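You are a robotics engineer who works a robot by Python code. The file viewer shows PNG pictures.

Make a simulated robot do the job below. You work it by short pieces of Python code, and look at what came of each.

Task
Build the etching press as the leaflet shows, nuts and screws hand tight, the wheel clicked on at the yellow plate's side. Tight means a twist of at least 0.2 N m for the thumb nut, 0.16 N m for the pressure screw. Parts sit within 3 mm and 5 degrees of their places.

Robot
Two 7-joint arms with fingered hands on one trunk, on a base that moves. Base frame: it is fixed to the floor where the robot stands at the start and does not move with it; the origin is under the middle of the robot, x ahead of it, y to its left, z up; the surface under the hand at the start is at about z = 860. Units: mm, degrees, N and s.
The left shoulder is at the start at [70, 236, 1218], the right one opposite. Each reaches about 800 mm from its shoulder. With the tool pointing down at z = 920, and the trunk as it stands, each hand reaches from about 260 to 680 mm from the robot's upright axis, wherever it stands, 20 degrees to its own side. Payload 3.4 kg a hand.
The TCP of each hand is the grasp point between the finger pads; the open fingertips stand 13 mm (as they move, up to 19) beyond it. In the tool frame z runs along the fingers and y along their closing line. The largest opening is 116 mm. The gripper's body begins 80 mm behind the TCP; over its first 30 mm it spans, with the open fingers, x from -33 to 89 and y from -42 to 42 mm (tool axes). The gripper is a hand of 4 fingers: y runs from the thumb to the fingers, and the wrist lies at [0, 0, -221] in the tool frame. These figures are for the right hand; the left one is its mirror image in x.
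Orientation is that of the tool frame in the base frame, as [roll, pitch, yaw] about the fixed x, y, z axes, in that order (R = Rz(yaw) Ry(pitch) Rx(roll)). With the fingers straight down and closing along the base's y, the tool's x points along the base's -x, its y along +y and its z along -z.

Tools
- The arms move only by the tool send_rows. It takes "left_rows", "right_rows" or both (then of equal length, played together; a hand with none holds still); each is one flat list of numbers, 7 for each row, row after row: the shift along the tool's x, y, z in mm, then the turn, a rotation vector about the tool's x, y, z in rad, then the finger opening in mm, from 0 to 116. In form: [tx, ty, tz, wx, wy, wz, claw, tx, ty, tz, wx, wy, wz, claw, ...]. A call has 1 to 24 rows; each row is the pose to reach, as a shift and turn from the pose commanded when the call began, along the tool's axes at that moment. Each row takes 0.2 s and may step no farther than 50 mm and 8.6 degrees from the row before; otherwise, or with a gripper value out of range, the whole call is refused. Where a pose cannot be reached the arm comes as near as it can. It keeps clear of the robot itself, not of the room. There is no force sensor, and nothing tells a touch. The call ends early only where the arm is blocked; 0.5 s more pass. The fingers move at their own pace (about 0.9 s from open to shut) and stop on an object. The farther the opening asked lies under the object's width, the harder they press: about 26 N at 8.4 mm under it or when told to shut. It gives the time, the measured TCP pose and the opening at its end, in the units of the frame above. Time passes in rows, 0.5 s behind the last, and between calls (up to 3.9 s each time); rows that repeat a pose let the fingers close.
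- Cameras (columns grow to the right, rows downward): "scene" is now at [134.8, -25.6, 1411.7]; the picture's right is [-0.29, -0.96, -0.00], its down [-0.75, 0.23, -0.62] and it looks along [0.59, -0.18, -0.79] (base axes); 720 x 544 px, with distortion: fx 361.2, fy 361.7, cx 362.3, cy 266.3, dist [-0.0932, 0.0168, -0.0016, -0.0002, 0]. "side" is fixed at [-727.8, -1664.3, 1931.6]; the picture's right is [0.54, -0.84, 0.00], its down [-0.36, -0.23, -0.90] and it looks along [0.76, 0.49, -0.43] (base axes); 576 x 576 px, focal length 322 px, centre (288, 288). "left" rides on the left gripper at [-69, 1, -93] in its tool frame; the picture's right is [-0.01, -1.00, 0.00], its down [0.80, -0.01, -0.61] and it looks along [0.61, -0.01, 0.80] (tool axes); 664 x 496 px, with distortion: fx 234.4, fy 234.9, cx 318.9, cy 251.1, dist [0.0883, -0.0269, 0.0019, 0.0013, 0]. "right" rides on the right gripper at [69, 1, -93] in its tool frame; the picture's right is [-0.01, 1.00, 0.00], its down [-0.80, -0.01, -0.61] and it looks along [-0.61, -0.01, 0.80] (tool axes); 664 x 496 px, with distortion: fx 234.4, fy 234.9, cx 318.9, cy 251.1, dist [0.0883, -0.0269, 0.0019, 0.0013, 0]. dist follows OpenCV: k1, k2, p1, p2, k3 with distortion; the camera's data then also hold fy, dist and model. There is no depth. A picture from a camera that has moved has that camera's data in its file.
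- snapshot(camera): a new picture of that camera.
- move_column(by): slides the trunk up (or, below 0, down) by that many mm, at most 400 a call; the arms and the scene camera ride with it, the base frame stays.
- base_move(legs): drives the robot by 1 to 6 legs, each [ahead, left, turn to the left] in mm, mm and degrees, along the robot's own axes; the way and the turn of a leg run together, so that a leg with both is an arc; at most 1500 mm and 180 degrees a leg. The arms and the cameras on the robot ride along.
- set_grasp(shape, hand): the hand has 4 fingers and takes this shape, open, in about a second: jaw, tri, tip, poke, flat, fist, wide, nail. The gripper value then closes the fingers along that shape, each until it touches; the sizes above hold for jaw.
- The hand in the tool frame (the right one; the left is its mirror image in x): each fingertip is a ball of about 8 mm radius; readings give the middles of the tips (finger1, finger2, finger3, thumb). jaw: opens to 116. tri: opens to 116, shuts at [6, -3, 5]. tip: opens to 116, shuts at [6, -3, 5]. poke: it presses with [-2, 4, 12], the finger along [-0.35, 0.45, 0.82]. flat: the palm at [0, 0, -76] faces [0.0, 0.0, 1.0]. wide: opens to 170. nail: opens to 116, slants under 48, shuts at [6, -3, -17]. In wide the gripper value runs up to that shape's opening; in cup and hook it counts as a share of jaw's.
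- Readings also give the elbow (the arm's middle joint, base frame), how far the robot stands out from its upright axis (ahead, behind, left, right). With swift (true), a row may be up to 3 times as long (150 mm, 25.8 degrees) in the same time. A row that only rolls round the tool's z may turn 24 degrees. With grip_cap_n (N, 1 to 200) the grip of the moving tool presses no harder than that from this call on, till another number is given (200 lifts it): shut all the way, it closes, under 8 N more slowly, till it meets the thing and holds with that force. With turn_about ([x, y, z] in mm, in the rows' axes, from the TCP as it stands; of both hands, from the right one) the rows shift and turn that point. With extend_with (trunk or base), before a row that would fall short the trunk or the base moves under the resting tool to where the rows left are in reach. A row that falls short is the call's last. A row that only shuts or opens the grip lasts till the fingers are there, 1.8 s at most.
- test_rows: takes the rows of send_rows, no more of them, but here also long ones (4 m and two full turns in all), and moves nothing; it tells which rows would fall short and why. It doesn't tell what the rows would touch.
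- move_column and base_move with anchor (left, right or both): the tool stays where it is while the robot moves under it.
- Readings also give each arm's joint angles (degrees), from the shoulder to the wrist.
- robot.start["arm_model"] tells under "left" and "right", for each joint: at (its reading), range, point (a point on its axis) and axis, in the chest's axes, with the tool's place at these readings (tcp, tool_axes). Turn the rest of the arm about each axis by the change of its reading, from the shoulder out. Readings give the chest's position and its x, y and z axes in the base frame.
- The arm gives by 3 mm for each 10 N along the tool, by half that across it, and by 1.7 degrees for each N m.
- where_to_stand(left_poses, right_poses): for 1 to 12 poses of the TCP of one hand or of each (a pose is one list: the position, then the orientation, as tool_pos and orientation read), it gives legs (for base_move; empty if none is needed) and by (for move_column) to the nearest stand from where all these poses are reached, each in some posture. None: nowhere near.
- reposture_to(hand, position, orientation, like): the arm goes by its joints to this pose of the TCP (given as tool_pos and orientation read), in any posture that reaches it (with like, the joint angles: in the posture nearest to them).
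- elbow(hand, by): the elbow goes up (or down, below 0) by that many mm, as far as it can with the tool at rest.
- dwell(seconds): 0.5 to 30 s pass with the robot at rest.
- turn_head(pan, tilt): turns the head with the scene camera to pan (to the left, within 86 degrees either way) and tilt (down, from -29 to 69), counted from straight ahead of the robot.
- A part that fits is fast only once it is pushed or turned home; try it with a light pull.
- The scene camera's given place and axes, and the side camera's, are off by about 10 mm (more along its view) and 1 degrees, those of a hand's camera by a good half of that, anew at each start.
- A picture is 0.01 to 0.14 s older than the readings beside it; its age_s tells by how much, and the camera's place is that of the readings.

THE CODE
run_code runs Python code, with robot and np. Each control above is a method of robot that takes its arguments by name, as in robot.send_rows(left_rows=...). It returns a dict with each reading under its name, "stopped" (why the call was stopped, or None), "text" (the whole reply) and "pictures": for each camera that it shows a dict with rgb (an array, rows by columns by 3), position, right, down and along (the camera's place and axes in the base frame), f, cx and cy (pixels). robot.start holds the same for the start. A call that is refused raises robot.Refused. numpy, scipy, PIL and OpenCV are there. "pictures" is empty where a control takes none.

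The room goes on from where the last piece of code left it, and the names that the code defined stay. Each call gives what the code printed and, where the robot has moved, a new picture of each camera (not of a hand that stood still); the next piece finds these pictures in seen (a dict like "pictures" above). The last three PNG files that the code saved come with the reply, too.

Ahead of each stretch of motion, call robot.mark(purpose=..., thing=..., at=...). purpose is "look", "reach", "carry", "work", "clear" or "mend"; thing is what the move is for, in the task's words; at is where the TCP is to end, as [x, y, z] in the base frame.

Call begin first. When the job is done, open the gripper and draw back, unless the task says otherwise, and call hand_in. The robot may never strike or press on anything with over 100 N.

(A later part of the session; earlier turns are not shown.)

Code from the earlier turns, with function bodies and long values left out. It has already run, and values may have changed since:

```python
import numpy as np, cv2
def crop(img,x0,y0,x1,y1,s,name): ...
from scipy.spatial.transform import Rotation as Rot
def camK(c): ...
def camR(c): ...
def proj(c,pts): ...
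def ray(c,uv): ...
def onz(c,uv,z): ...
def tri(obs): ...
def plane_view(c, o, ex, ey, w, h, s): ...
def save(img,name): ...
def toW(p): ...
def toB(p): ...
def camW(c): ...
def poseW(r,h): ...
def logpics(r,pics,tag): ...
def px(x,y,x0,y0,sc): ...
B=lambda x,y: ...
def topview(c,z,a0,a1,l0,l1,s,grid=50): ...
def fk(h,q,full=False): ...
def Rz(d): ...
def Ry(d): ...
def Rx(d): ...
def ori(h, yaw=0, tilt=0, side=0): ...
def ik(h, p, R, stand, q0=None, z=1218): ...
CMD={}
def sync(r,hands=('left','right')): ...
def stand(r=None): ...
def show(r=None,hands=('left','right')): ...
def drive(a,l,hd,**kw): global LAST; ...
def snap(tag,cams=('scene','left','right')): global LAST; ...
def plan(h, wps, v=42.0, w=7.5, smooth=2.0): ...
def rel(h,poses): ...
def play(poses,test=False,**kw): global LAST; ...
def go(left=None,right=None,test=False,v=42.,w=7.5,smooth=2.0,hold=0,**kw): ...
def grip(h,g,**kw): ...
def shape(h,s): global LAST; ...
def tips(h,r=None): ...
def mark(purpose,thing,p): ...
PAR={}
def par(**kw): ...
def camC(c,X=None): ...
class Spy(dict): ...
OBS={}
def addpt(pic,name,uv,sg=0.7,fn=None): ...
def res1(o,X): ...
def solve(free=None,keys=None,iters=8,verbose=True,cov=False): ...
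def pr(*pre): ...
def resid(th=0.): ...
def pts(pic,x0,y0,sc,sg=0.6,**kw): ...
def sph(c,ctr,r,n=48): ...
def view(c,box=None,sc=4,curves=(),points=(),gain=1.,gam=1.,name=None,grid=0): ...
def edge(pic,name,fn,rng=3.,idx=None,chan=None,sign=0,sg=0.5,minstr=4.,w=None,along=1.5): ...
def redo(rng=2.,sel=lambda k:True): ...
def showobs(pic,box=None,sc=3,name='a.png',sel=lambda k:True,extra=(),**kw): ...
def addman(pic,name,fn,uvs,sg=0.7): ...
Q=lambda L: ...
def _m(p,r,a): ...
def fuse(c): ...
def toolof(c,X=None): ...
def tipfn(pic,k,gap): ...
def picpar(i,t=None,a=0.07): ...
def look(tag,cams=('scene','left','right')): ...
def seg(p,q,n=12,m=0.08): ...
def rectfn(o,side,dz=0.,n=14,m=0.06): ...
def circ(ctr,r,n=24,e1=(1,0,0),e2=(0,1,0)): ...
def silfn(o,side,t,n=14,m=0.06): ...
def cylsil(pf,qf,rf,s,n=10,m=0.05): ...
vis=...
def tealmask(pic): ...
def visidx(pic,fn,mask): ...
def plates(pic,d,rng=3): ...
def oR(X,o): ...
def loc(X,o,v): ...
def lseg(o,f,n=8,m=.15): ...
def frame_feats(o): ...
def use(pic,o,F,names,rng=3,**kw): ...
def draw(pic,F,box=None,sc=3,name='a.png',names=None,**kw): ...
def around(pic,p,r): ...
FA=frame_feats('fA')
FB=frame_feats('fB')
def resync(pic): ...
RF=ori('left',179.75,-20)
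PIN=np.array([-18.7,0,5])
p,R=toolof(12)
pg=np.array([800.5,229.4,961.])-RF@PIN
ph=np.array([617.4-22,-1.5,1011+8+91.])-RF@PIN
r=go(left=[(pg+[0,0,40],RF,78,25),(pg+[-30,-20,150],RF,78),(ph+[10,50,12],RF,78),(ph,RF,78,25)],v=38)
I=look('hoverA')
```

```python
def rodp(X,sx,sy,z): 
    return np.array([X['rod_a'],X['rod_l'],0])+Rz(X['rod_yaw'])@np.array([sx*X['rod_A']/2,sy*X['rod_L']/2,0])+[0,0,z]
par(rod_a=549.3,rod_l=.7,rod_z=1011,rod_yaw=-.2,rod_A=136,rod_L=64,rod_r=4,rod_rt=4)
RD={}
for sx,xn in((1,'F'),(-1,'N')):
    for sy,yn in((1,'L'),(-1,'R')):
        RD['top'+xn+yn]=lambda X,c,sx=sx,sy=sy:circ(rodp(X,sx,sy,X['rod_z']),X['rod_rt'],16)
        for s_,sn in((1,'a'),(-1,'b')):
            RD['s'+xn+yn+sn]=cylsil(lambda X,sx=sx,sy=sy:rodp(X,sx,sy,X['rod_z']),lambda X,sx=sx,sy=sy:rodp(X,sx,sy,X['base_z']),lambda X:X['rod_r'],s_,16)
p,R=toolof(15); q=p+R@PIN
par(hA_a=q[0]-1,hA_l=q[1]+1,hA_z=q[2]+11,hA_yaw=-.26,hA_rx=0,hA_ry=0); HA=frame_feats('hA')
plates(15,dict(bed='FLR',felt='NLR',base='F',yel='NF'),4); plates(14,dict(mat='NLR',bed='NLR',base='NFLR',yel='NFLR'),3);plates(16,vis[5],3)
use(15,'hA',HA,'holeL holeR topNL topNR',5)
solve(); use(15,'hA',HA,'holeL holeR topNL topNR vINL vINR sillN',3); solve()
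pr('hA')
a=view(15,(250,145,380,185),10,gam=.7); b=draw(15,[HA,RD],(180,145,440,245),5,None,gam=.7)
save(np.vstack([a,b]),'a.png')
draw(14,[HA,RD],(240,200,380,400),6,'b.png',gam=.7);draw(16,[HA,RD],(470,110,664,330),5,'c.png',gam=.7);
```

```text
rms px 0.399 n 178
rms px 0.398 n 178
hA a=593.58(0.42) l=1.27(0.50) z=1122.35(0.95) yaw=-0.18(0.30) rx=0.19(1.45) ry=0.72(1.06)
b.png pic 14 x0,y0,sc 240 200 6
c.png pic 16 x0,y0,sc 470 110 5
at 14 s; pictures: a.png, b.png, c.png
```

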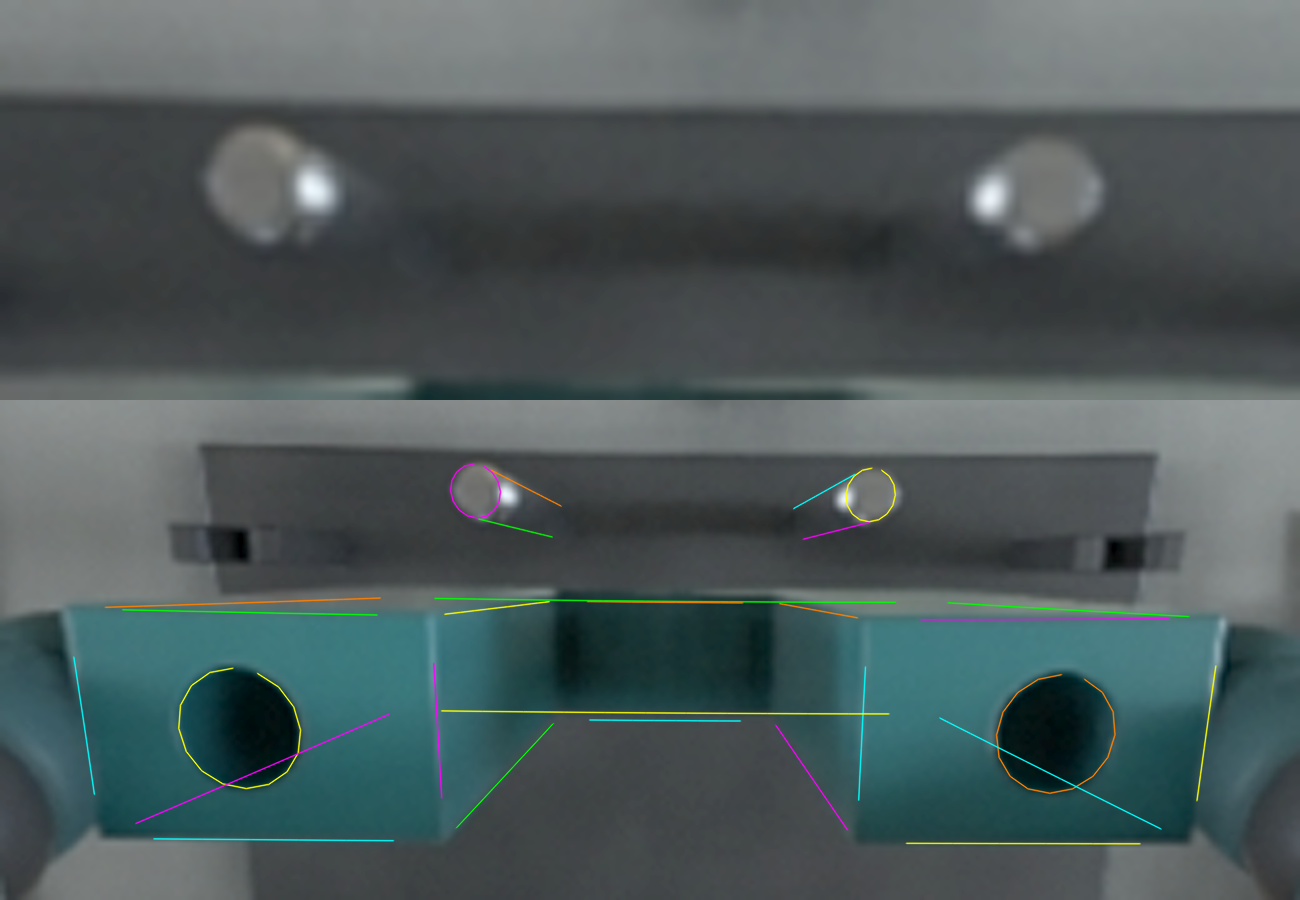

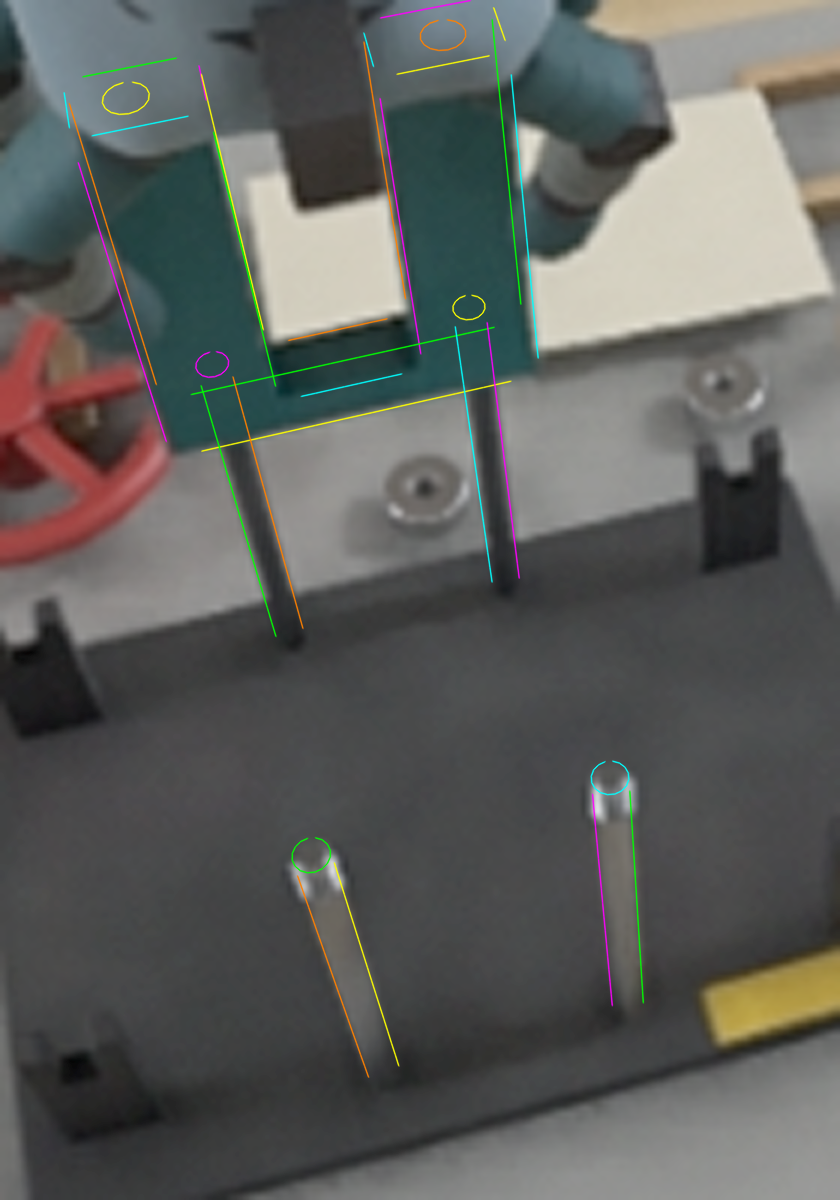

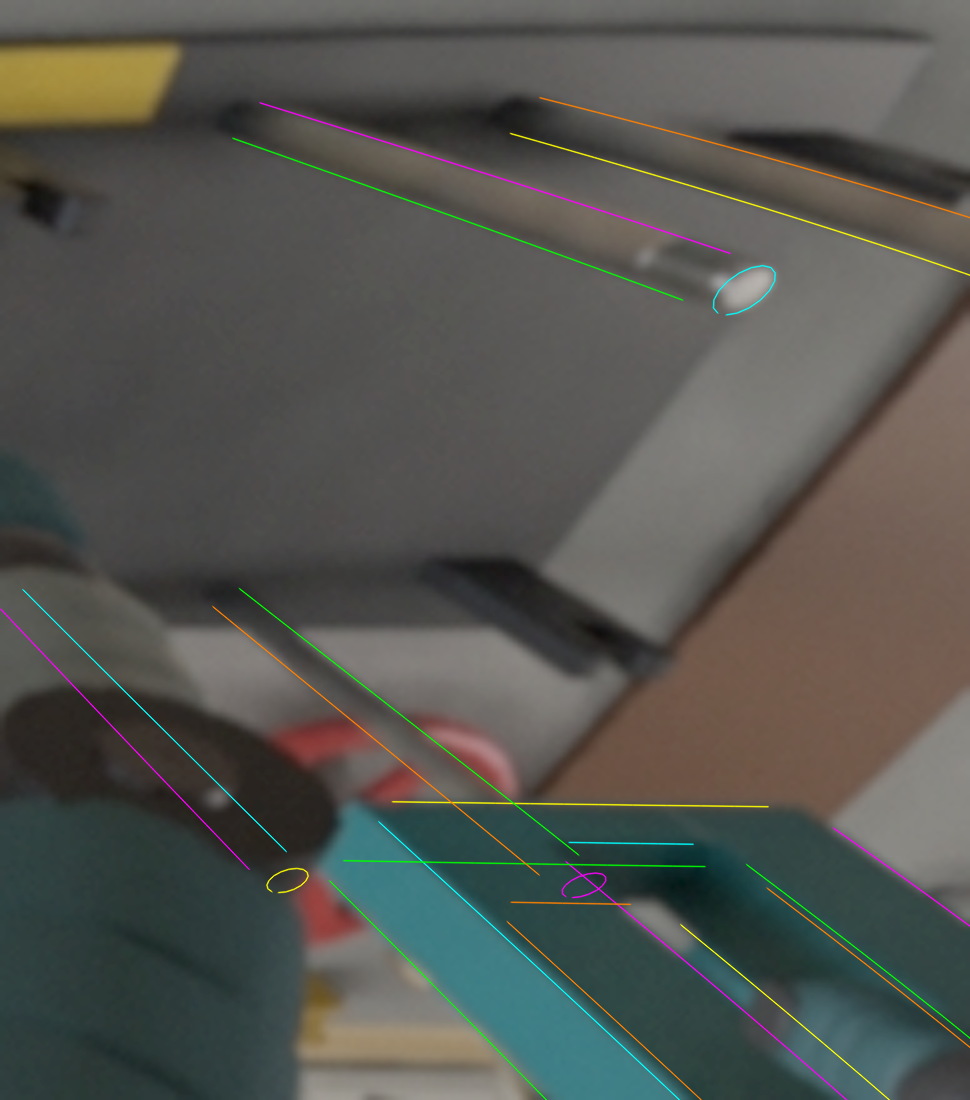

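```python
for k in list(OBS):
    if k[1] in('rodFL','rodFR','rodNR'): OBS[k]['sg']=50
edge(15,'rod.topFL',RD['topFL'],2,idx=[0,1,2,3,4,5,6,7,15]);edge(15,'rod.topFR',RD['topFR'],2,idx=[0,1,9,10,11,12,13,14,15])
edge(16,'rod.topNR',RD['topNR'],2)
for i in (14,8,4,0,16,5,6,15):
    mk=tealmask(i)
    for n in RD:
        if n[0]=='s' and not(i==15 and n[1]=='F'):
            idx=[j for j in visidx(i,RD[n],mk) if j>1]
            edge(i,'rod.'+n,RD[n],1.5,idx=idx,minstr=3,sg=.6)
use(15,'hA',HA,'sillF vIFL vIFR topFL topFR',3,minstr=2); use(15,'hA',HA,'vINL vINR sillN',3,minstr=1.5,chan=(-1,.5,.5))
use(14,'hA',HA,'botN sillF',3);use(14,'hA',HA,'vONL vOFR vINR vIFL',2,idx=range(7,12))
use(16,'hA',HA,'botN vONL vOFR vONR',2.5)
solve();redo(1.5,lambda k:k[0]>=14);solve()
pr('hA','rod_','fr_','left','right','scene','p15')
for k,o in OBS.items():
    if k[0]>=14 and k[1][:2] in('hA','ro'): r=res1(o,PAR)*o['sg']; print(k,len(r),np.median(r).round(2),r.std().round(2),end='; ')
for sy in(1,-1): print('\n',loc(PAR,'hA',[0,sy*32,-PAR['fr_H']]),rodp(PAR,1,sy,PAR['rod_z']))
showobs(15,(180,145,440,245),5,'a.png',gam=.7);
```

```text
rms px 1.088 n 186
rms px 1.064 n 186
hA a=593.40(0.33) l=1.54(0.33) z=1122.49(0.86) yaw=-0.25(0.10) rx=0.18(0.20) ry=0.17(0.11)
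rod_ a=549.13(0.31) l=0.58(0.28) z=1011.79(0.92) yaw=-0.28(0.08) A=136.09(0.23) L=64.35(0.17) r=3.90(0.06) rt=3.46(0.16)
fr_ W=86.96(0.21) w=33.29(0.19) T=17.58(0.09) H=101.42(0.37) D=90.28(0.37) h=31.85(0.10) r=4.60(0.05)
left 0=1.74(0.18) 1=0.41(0.44) 2=4.82(0.65) 3=0.17(0.06) 4=0.21(0.06) 5=-0.07(0.05)
right 0=-4.50(0.27) 1=-1.19(0.48) 2=-12.90(0.71) 3=-0.26(0.08) 4=0.04(0.08) 5=-0.33(0.06)
scene 0=-7.71(0.72) 1=-12.75(0.95) 2=-3.18(0.87) 3=-0.25(0.07) 4=0.84(0.06) 5=0.06(0.06)
p15 0=-0.10(0.32) 1=0.41(0.35) 2=0.08(0.34) 3=0.02(0.06) 4=-0.01(0.05) 5=0.09(0.05)
(15, 'hA.holeL') 16 0.09 0.3; (15, 'hA.holeR') 16 -0.13 0.3; (15, 'hA.topNL') 6 -0.23 0.14; (15, 'hA.topNR') 6 0.19 0.06; (15, 'rod.topFL') 9 -0.19 0.32; (15, 'rod.topFR') 9 -0.36 0.29; (16, 'rod.topNR') 14 0.44 0.26; (14, 'rod.sFLa') 11 0.3 0.09; (14, 'rod.sFLb') 11 -0.15 0.06; (14, 'rod.sFRa') 11 0.05 0.05; (14, 'rod.sFRb') 11 -0.36 0.12; (14, 'rod.sNLa') 14 -0.2 0.09; (14, 'rod.sNLb') 13 0.1 0.58; (14, 'rod.sNRa') 14 0.48 0.42; (14, 'rod.sNRb') 14 -0.12 0.26; (16, 'rod.sFLa') 9 0.2 0.48; (16, 'rod.sFLb') 8 -0.28 0.47; (16, 'rod.sFRa') 2 -0.47 0.72; (16, 'rod.sFRb') 2 1.15 0.44; (16, 'rod.sNLa') 10 -0.26 0.53; (16, 'rod.sNLb') 13 0.26 0.37; (16, 'rod.sNRa') 13 -0.47 0.19; (16, 'rod.sNRb') 14 0.41 0.12; (15, 'rod.sNLa') 14 0.09 0.16; (15, 'rod.sNLb') 14 -0.33 0.08; (15, 'rod.sNRa') 14 0.38 0.24; (15, 'rod.sNRb') 13 -0.13 0.11; (15, 'hA.sillF') 8 0.03 0.31; (15, 'hA.vIFL') 10 -0.09 0.19; (15, 'hA.vIFR') 12 0.01 0.09; (15, 'hA.topFL') 6 0.1 0.32; (15, 'hA.topFR') 6 -0.43 0.11; (15, 'hA.vINL') 12 0.06 0.17; (15, 'hA.vINR') 12 0.01 0.24; (15, 'hA.sillN') 8 0.13 0.11; (14, 'hA.botN') 11 -0.04 0.05; (14, 'hA.sillF') 8 -0.02 0.04; (14, 'hA.vONL') 3 0.03 0.03; (14, 'hA.vOFR') 2 0.51 0.65; (14, 'hA.vINR') 5 -0.89 0.22;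 (14, 'hA.vIFL') 3 1.27 0.21; (16, 'hA.botN') 11 -0.1 0.45; (16, 'hA.vONL') 4 0.0 0.08; (16, 'hA.vOFR') 12 -0.02 0.38; (16, 'hA.vONR') 13 -0.22 0.16; 
 [ 593.23   33.87 1021.18] [ 617.33   32.43 1011.79]

 [ 592.95  -30.13 1020.98] [ 617.02  -31.93 1011.79]
a.png pic 15 x0,y0,sc 180 145 5
at 14 s; pictures: a.png
```

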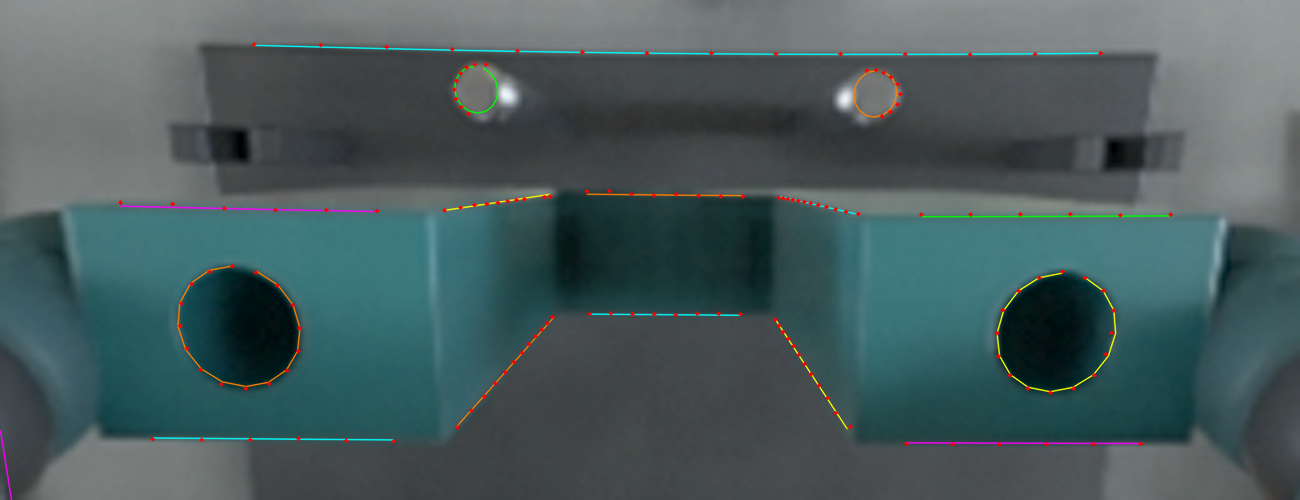

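```python
for k in list(OBS):
    if k[1] in('rodFL','rodFR','rodNR'): del OBS[k]
def step(h,d,n=None,g=None,dR=None,about=None,**kw):
    p,R,g0=CMD[h]; d=np.array(d,float); R2=R if dR is None else dR@R
    p2=p+d if (dR is None or about is None) else np.array(about)+dR@(p-np.array(about))+d
    return go(**{h:[(p2,R2,g)]},**kw)
d=np.array([24.08,-1.6,-6.]); mark('carry','side frame',CMD['left'][0]+d)
P15=toolof(15); c15=CMD['left'][0].copy()
r=step('left',d,v=12); show(hands=['left'])
I=look('hoverA2')
def carrypose(o,o2,pic0,pic1):
    p0,R0=toolof(pic0);p1,R1=toolof(pic1); D=R1@R0.T
    p=p1+D@(loc(PAR,o,[0,0,0])-p0); y,ry,rx=Rot.from_matrix(D@oR(PAR,o)).as_euler('ZYX',degrees=True)
    par(**{o2+'_a':p[0],o2+'_l':p[1],o2+'_z':p[2],o2+'_yaw':y,o2+'_ry':ry,o2+'_rx':rx})
i=I['left']
plates(i,dict(bed='FLR',felt='NFLR',yel='NF',mat='N'),4)
for n in RD:
    if n[:2]=='sN': edge(i,'rod.'+n,RD[n],2.5,idx=range(2,16),minstr=3,sg=.6)
solve();redo(1.5,lambda k:k[0]==i);solve()
carrypose('hA','hA2',15,i); print(toolof(i)[0]-P15[0])
for sy in(1,-1): print(loc(PAR,'hA2',[0,sy*32,-PAR['fr_H']])-rodp(PAR,1,sy,PAR['rod_z']))
HA2=frame_feats('hA2')
showobs(i,None,2,'a.png',extra=[f(PAR,None) for f in HA2.values()]);draw(I['scene'],[HA2,RD],(240,200,380,330),8,'b.png',gam=.7);draw(I['right'],[HA2,RD],(490,220,664,330),7,'c.png',gam=.7);
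```

```text
left pos [ 599.1   -2.8 1102.8] z [ 0.34 -0.01 -0.94] y [ 0.01  1.   -0.  ] gap 75.3 | vs cmd [-1.1  0.3  0.5] [-0.19 -0.1  -0.02] q [105, 12, -89, 94, -95, 90, -8]
t 15.6 stand [119.7  35.1   0.3] chest z 1215.6 stopped None
hoverA2 {'scene': 17, 'left': 18, 'right': 19}
rms px 0.367 n 183
rms px 0.35 n 183
[24.26 -2.46 -5.6 ]
[ 0.24 -0.97  3.83]
[ 0.29 -0.66  3.58]
a.png pic 18 x0,y0,sc 0 0 2
b.png pic 17 x0,y0,sc 240 200 8
c.png pic 19 x0,y0,sc 490 220 7
at 16 s; pictures: scene, left, side, a.png, b.png, c.png
```

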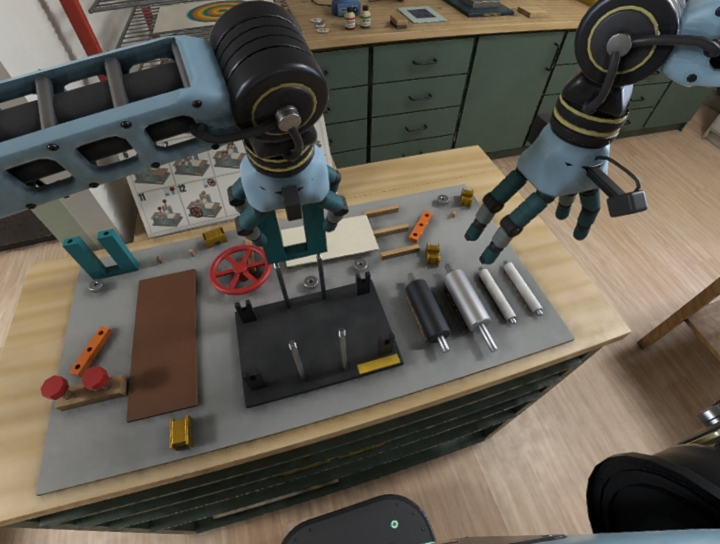

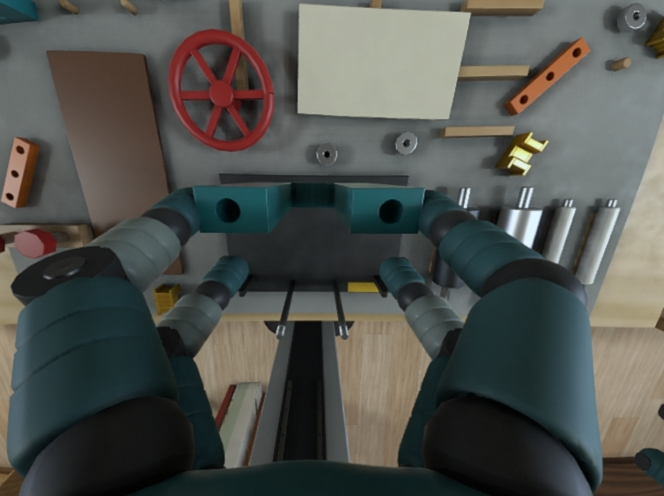

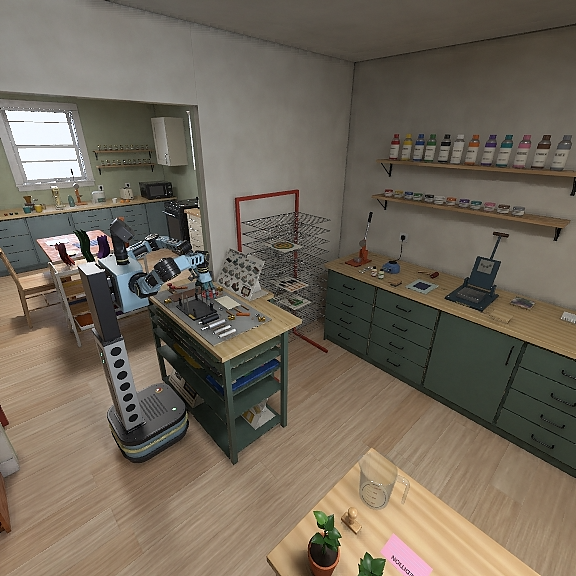

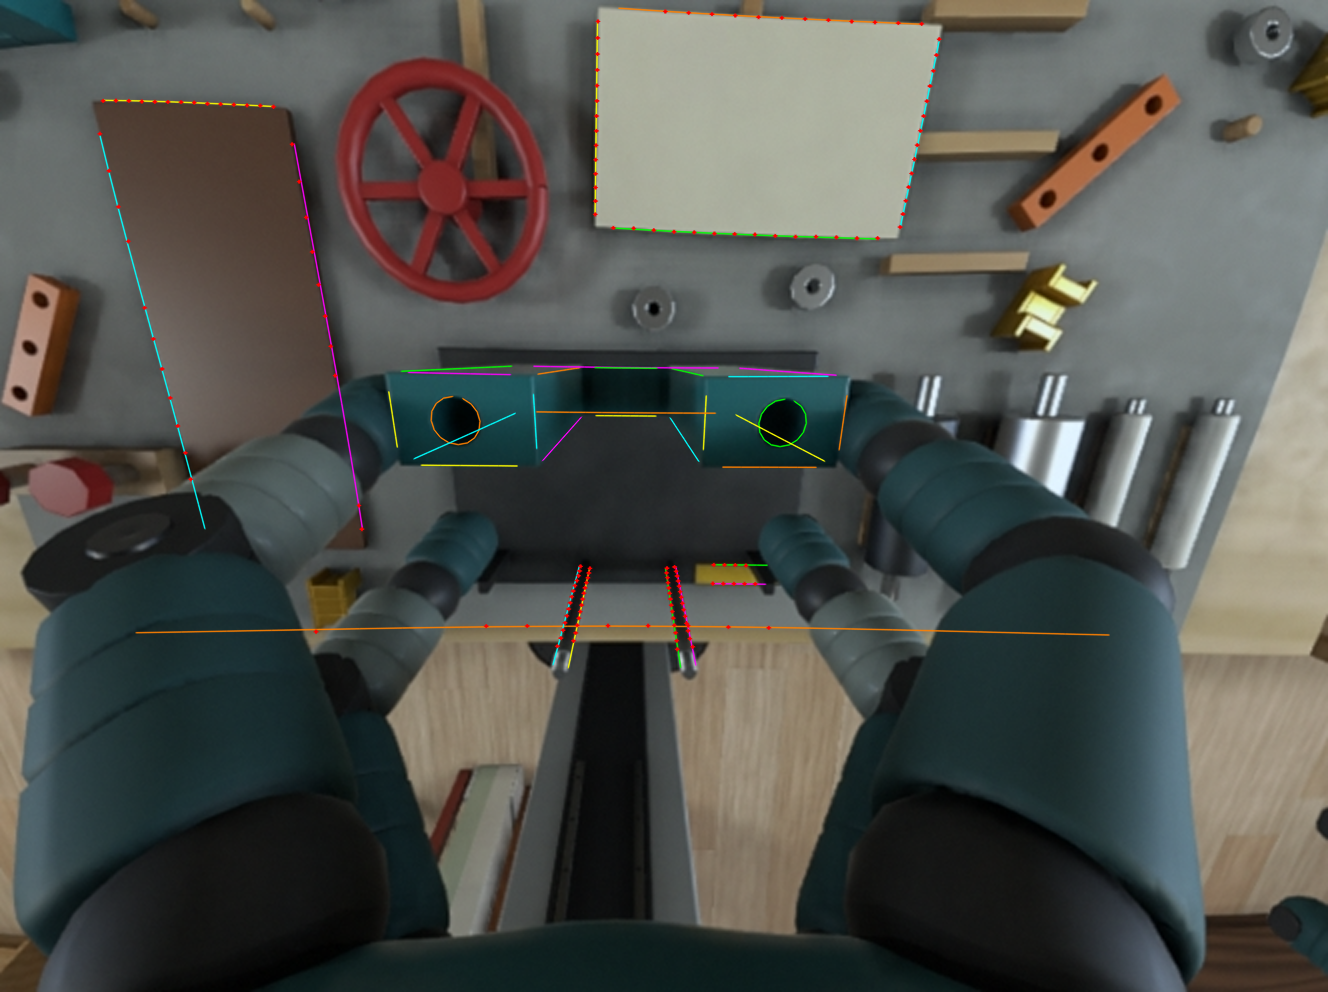

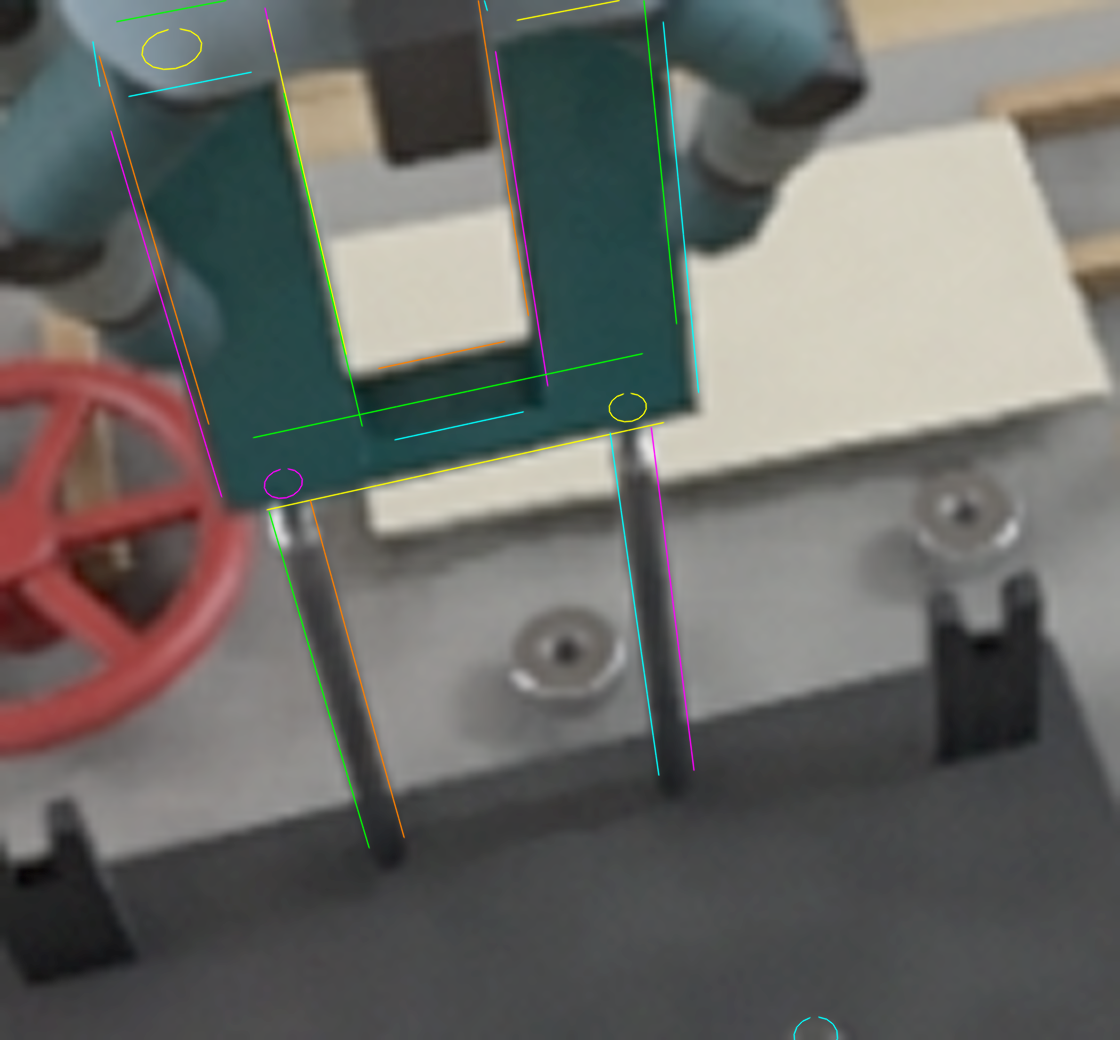

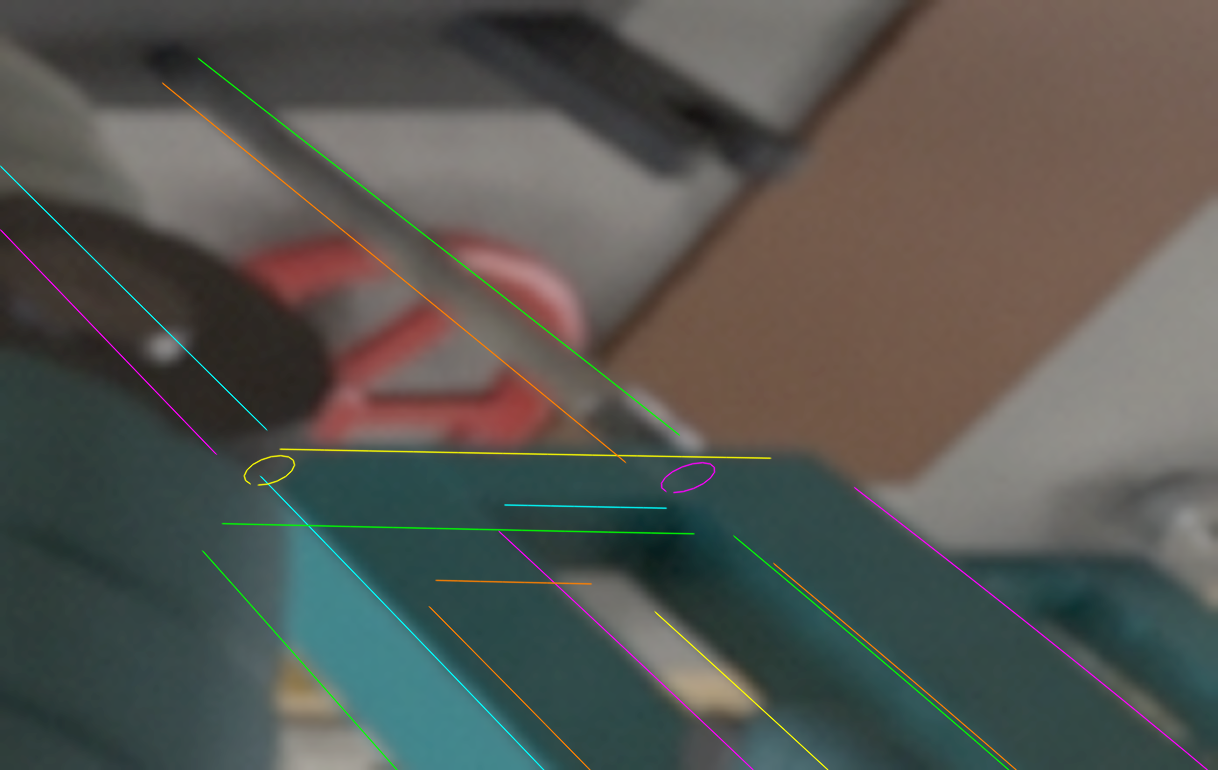

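```python
p0=CMD['left'][0].copy(); mark('carry','side frame',p0+[0,0,-134])
r=go(left=[(p0+[-.25,.7,-1],None,None,2),(p0+[-.25,.7,-10],None,None,3)],smooth=1); show(hands=['left']); print(r['left_fingertips'])
I=look('insA1',['left','scene'])
def diffv(i,j,box,sc,name):
    save(np.vstack([view(i,box,sc,gam=.7),view(j,box,sc,gam=.7)]),name)
diffv(18,I['left'],(180,165,440,245),5,'a.png')
```

```text
left pos [ 598.6   -2.1 1093.1] z [ 0.34 -0.01 -0.94] y [ 0.01  1.   -0.  ] gap 75.3 | vs cmd [-1.4  0.3  0.8] [-0.19 -0.1  -0.02] q [104, 12, -90, 95, -96, 89, -8]
t 17.0 stand [119.7  35.1   0.3] chest z 1215.6 stopped None
[[-19.3, 51.3, 3.6], [19.1, 43.4, 6.0], [18.9, -43.3, 5.8], [-19.1, -47.9, 3.8]]
insA1 {'left': 20, 'scene': 21}
at 17 s; pictures: scene, left, side, a.png
```

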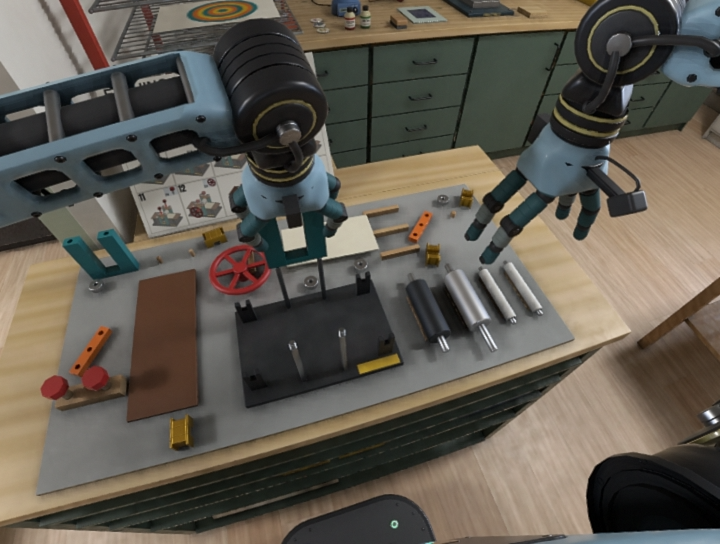

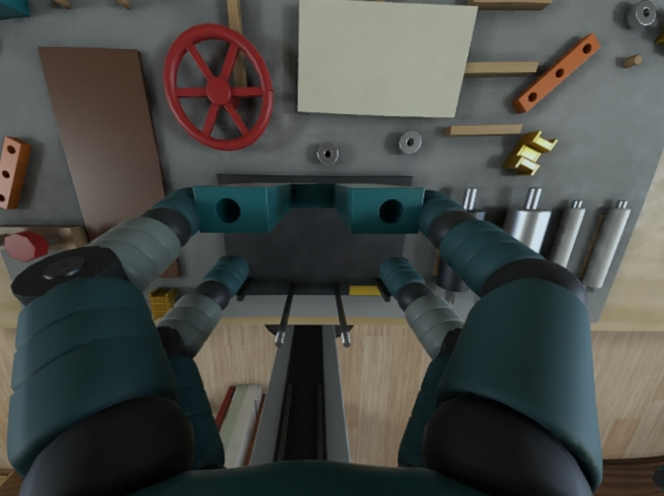

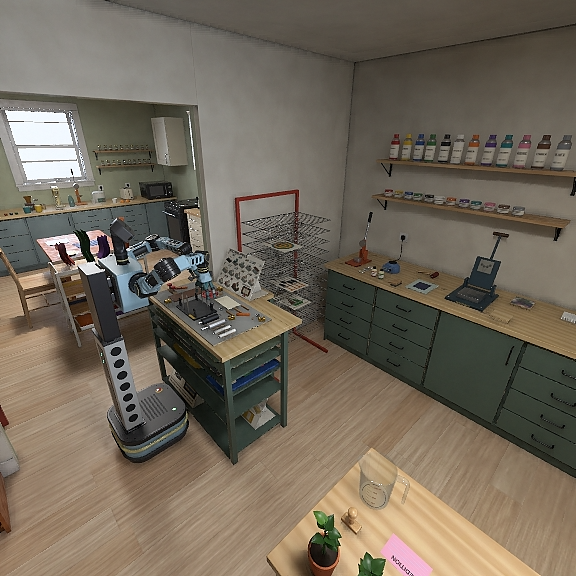

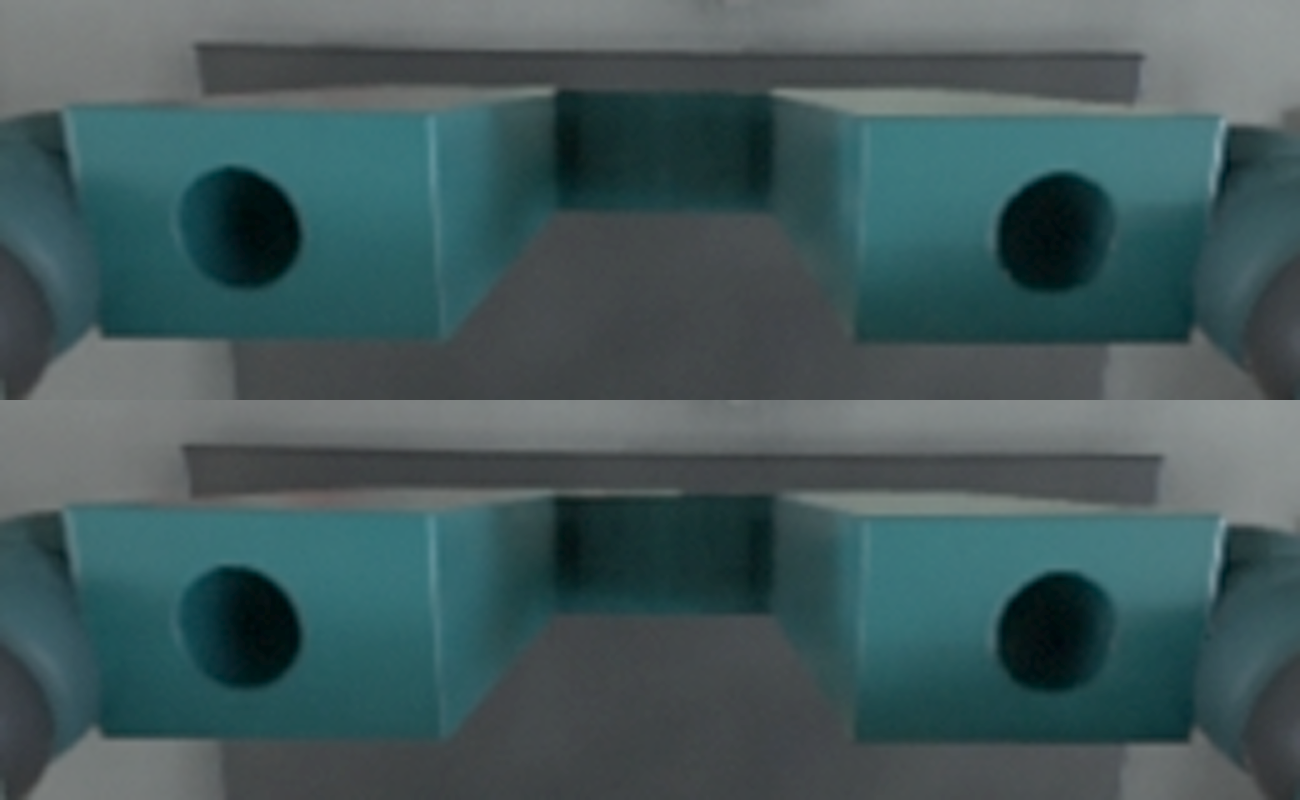

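```python
r=step('left',[-.2,0,-119],v=14); show(hands=['left']); print(r['left_fingertips'])
I=look('insA2',['left','scene'])
diffv(20,I['left'],(180,165,440,245),5,'a.png')
```

```text
left pos [599.1  -1.6 974.1] z [ 0.35 -0.   -0.94] y [ 0.01  1.   -0.  ] gap 75.1 | vs cmd [-0.7  0.7  0.8] [-0.1  -0.3  -0.08] q [94, 11, -100, 97, -108, 79, -2]
t 19.6 stand [119.7  35.1   0.3] chest z 1215.6 stopped None
[[-19.3, 51.3, 3.6], [19.1, 43.4, 6.0], [18.9, -43.3, 5.8], [-17.5, -46.7, 3.6]]
insA2 {'left': 22, 'scene': 23}
at 20 s; pictures: scene, left, side, a.png
```

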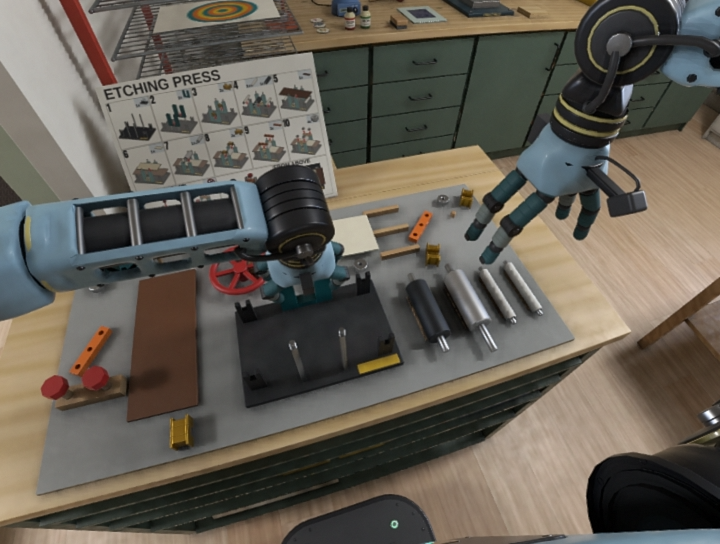

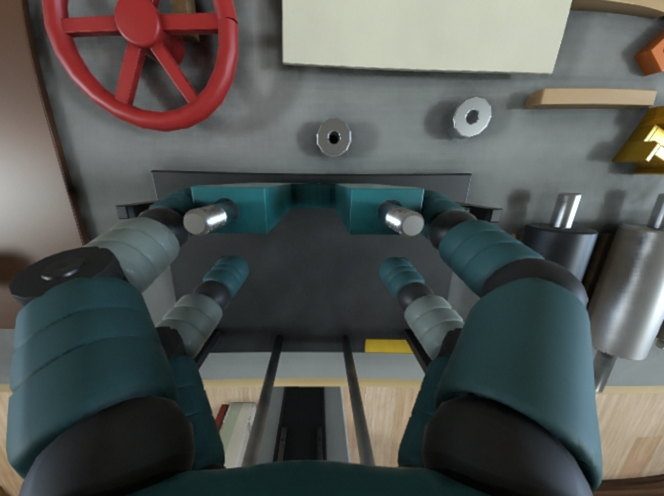

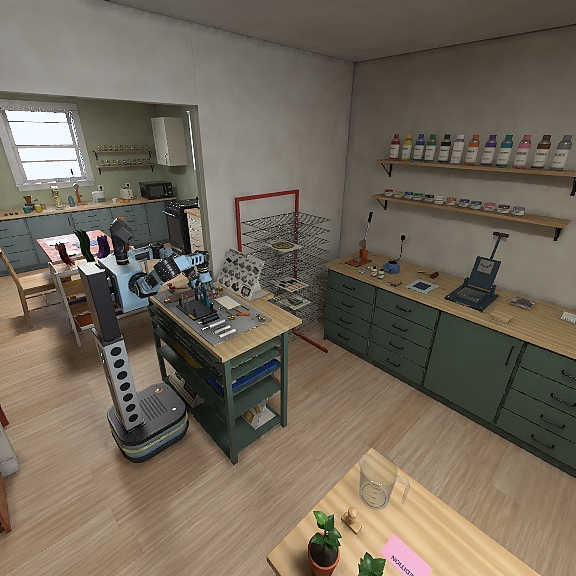

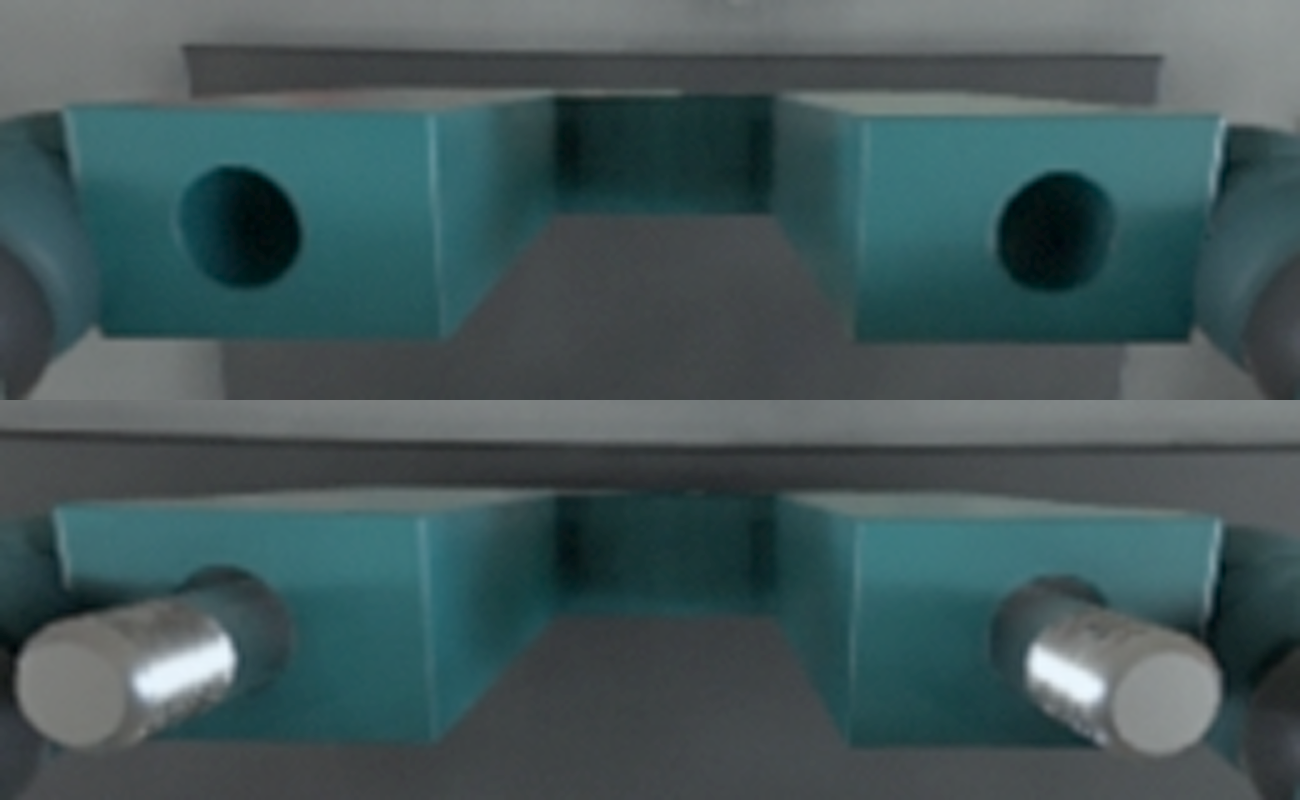

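```python
r=step('left',[0,0,-5.5],v=4,smooth=1); show(hands=['left'])
I=look('seatA',['left'])
p0=CMD['left'][0].copy(); mark('clear','side frame',p0+[0,0,75])
grip('left',102)
pgB=np.array([801.,349.3,961.])-RF@PIN+[1,-1,0]
mark('reach','side frame',pgB)
r=go(left=[(p0+[0,0,85],RF,102,30),(pgB+[-30,-30,90],RF,102),(pgB+[0,0,40],RF,102),(pgB,RF,102,20)]); show(hands=['left'])
I=look('atframeB',['left','scene']); i=I['left']
use(i,'fB',FB,'holeL holeR topOL topNL topNR vINL vINR sillN',4); plates(i,dict(mat='FL',bed='FL'),4)
solve();redo(1.5,lambda k:k[0]==i);solve();pr('fB')
p,R=toolof(i); print(p+R@PIN, p-CMD['left'][0])
```

```text
left pos [599.5  -2.3 970.1] z [ 0.35 -0.   -0.94] y [ 0.01  1.   -0.  ] gap 75.0 | vs cmd [-0.3 -0.   2.3] [-0.1  -0.3  -0.08] q [94, 11, -100, 97, -108, 79, -2]
t 20.6 stand [119.7  35.1   0.3] chest z 1216.7 stopped None
seatA {'left': 24}
left pos [782.4 350.3 960.3] z [ 0.34 -0.01 -0.94] y [ 0.01  1.   -0.  ] gap 102.9 | vs cmd [-0.3  1.9  1. ] [-0.19 -0.1  -0.02] q [86, 42, -93, 63, -98, 64, -67]
t 26.5 stand [119.7  35.1   0.3] chest z 1219.5 stopped None
atframeB {'left': 25, 'scene': 26}
rms px 0.362 n 189
rms px 0.348 n 189
fB a=800.93(0.41) l=349.45(0.36) z=971.36(0.81) yaw=-0.24(0.11)
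[801.9  349.08 961.61] [-0.1   0.76  0.56]
at 27 s; pictures: scene, left, side
```

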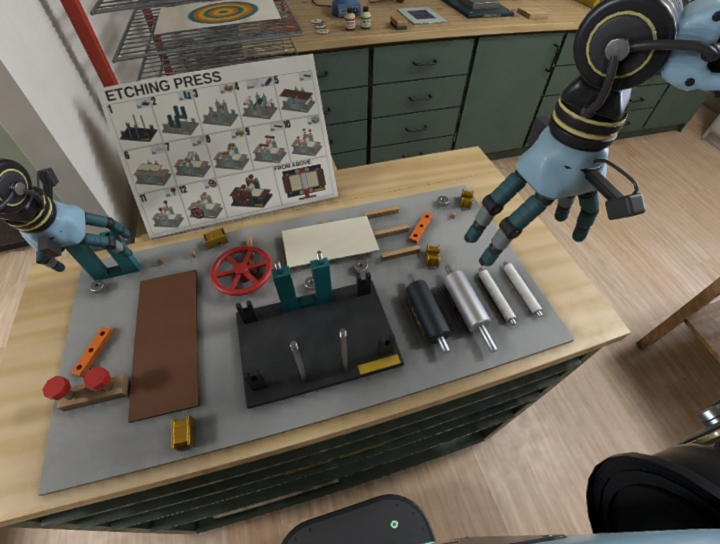

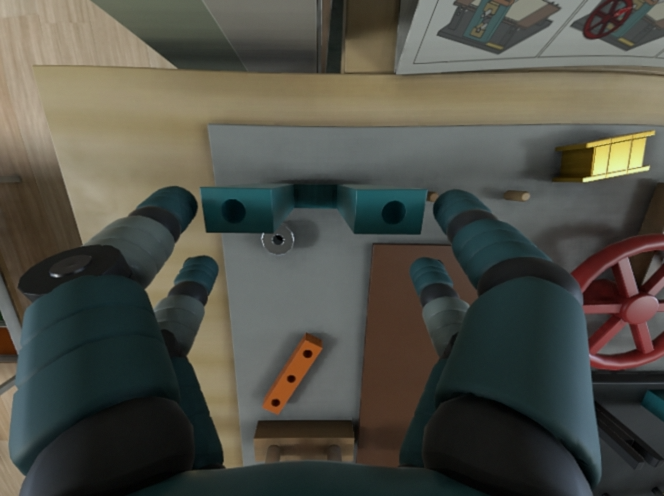

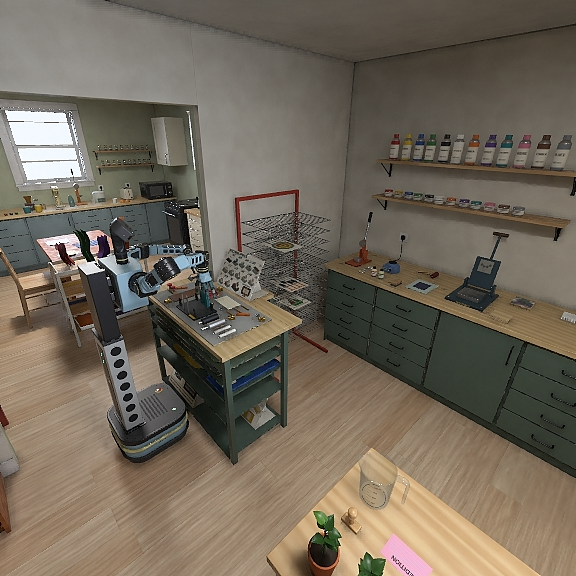

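```python
resync(i); RF=ori('left',179.75,-20)
pg=np.array([801.2,349.4,961.3])-RF@PIN
ph=np.array([481.1-20+1,-1.5,1011.8+7+91.])-RF@PIN
wp=[(pg+[0,0,40],RF,78,25),(pg+[-40,-30,150],RF,78),(ph+[20,70,12],RF,78),(ph,RF,78,25)]
t=go(left=wp,test=True)
if 'every row is in reach' in t['text']:
    r=play({'left':[(pg,RF,95),(pg,RF,78),(pg,RF,78)]}); print(r['left_fingertips'])
    mark('carry','side frame',ph)
    r=go(left=wp,v=38); show(hands=['left']); print(r['left_fingertips'])
    I=look('hoverB')
```

```text
resync left [-0.1   0.76  0.56] [-0.23 -0.14  0.02]
every row is in reach
left fingertips at the last pose, as now bent (base frame): [[462.0, -56.0, 1109.0], [428.0, -47.0, 1096.0], [398.0, -162.0, 1096.0], [432.0, -171.0, 1108.0]]
[[-19.4, 50.7, 4.5], [18.8, 40.9, 5.0], [20.0, -40.5, 4.3], [-18.8, -48.9, 4.1]]
left pos [ 442.    -1.1 1109.4] z [ 0.34 -0.   -0.94] y [0.01 1.   0.  ] gap 76.0 | vs cmd [-0.8  0.3  1.3] [ 0.    0.   -0.05] q [114, 11, -86, 121, -84, 92, 20]
t 34.4 stand [119.7  35.1   0.3] chest z 1217.8 stopped None
[[-19.1, 49.6, 3.7], [19.1, 41.6, 4.8], [19.4, -42.2, 5.2], [-17.6, -49.0, 4.1]]
hoverB {'scene': 27, 'left': 28, 'right': 29}
at 34 s; pictures: scene, left, side
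```

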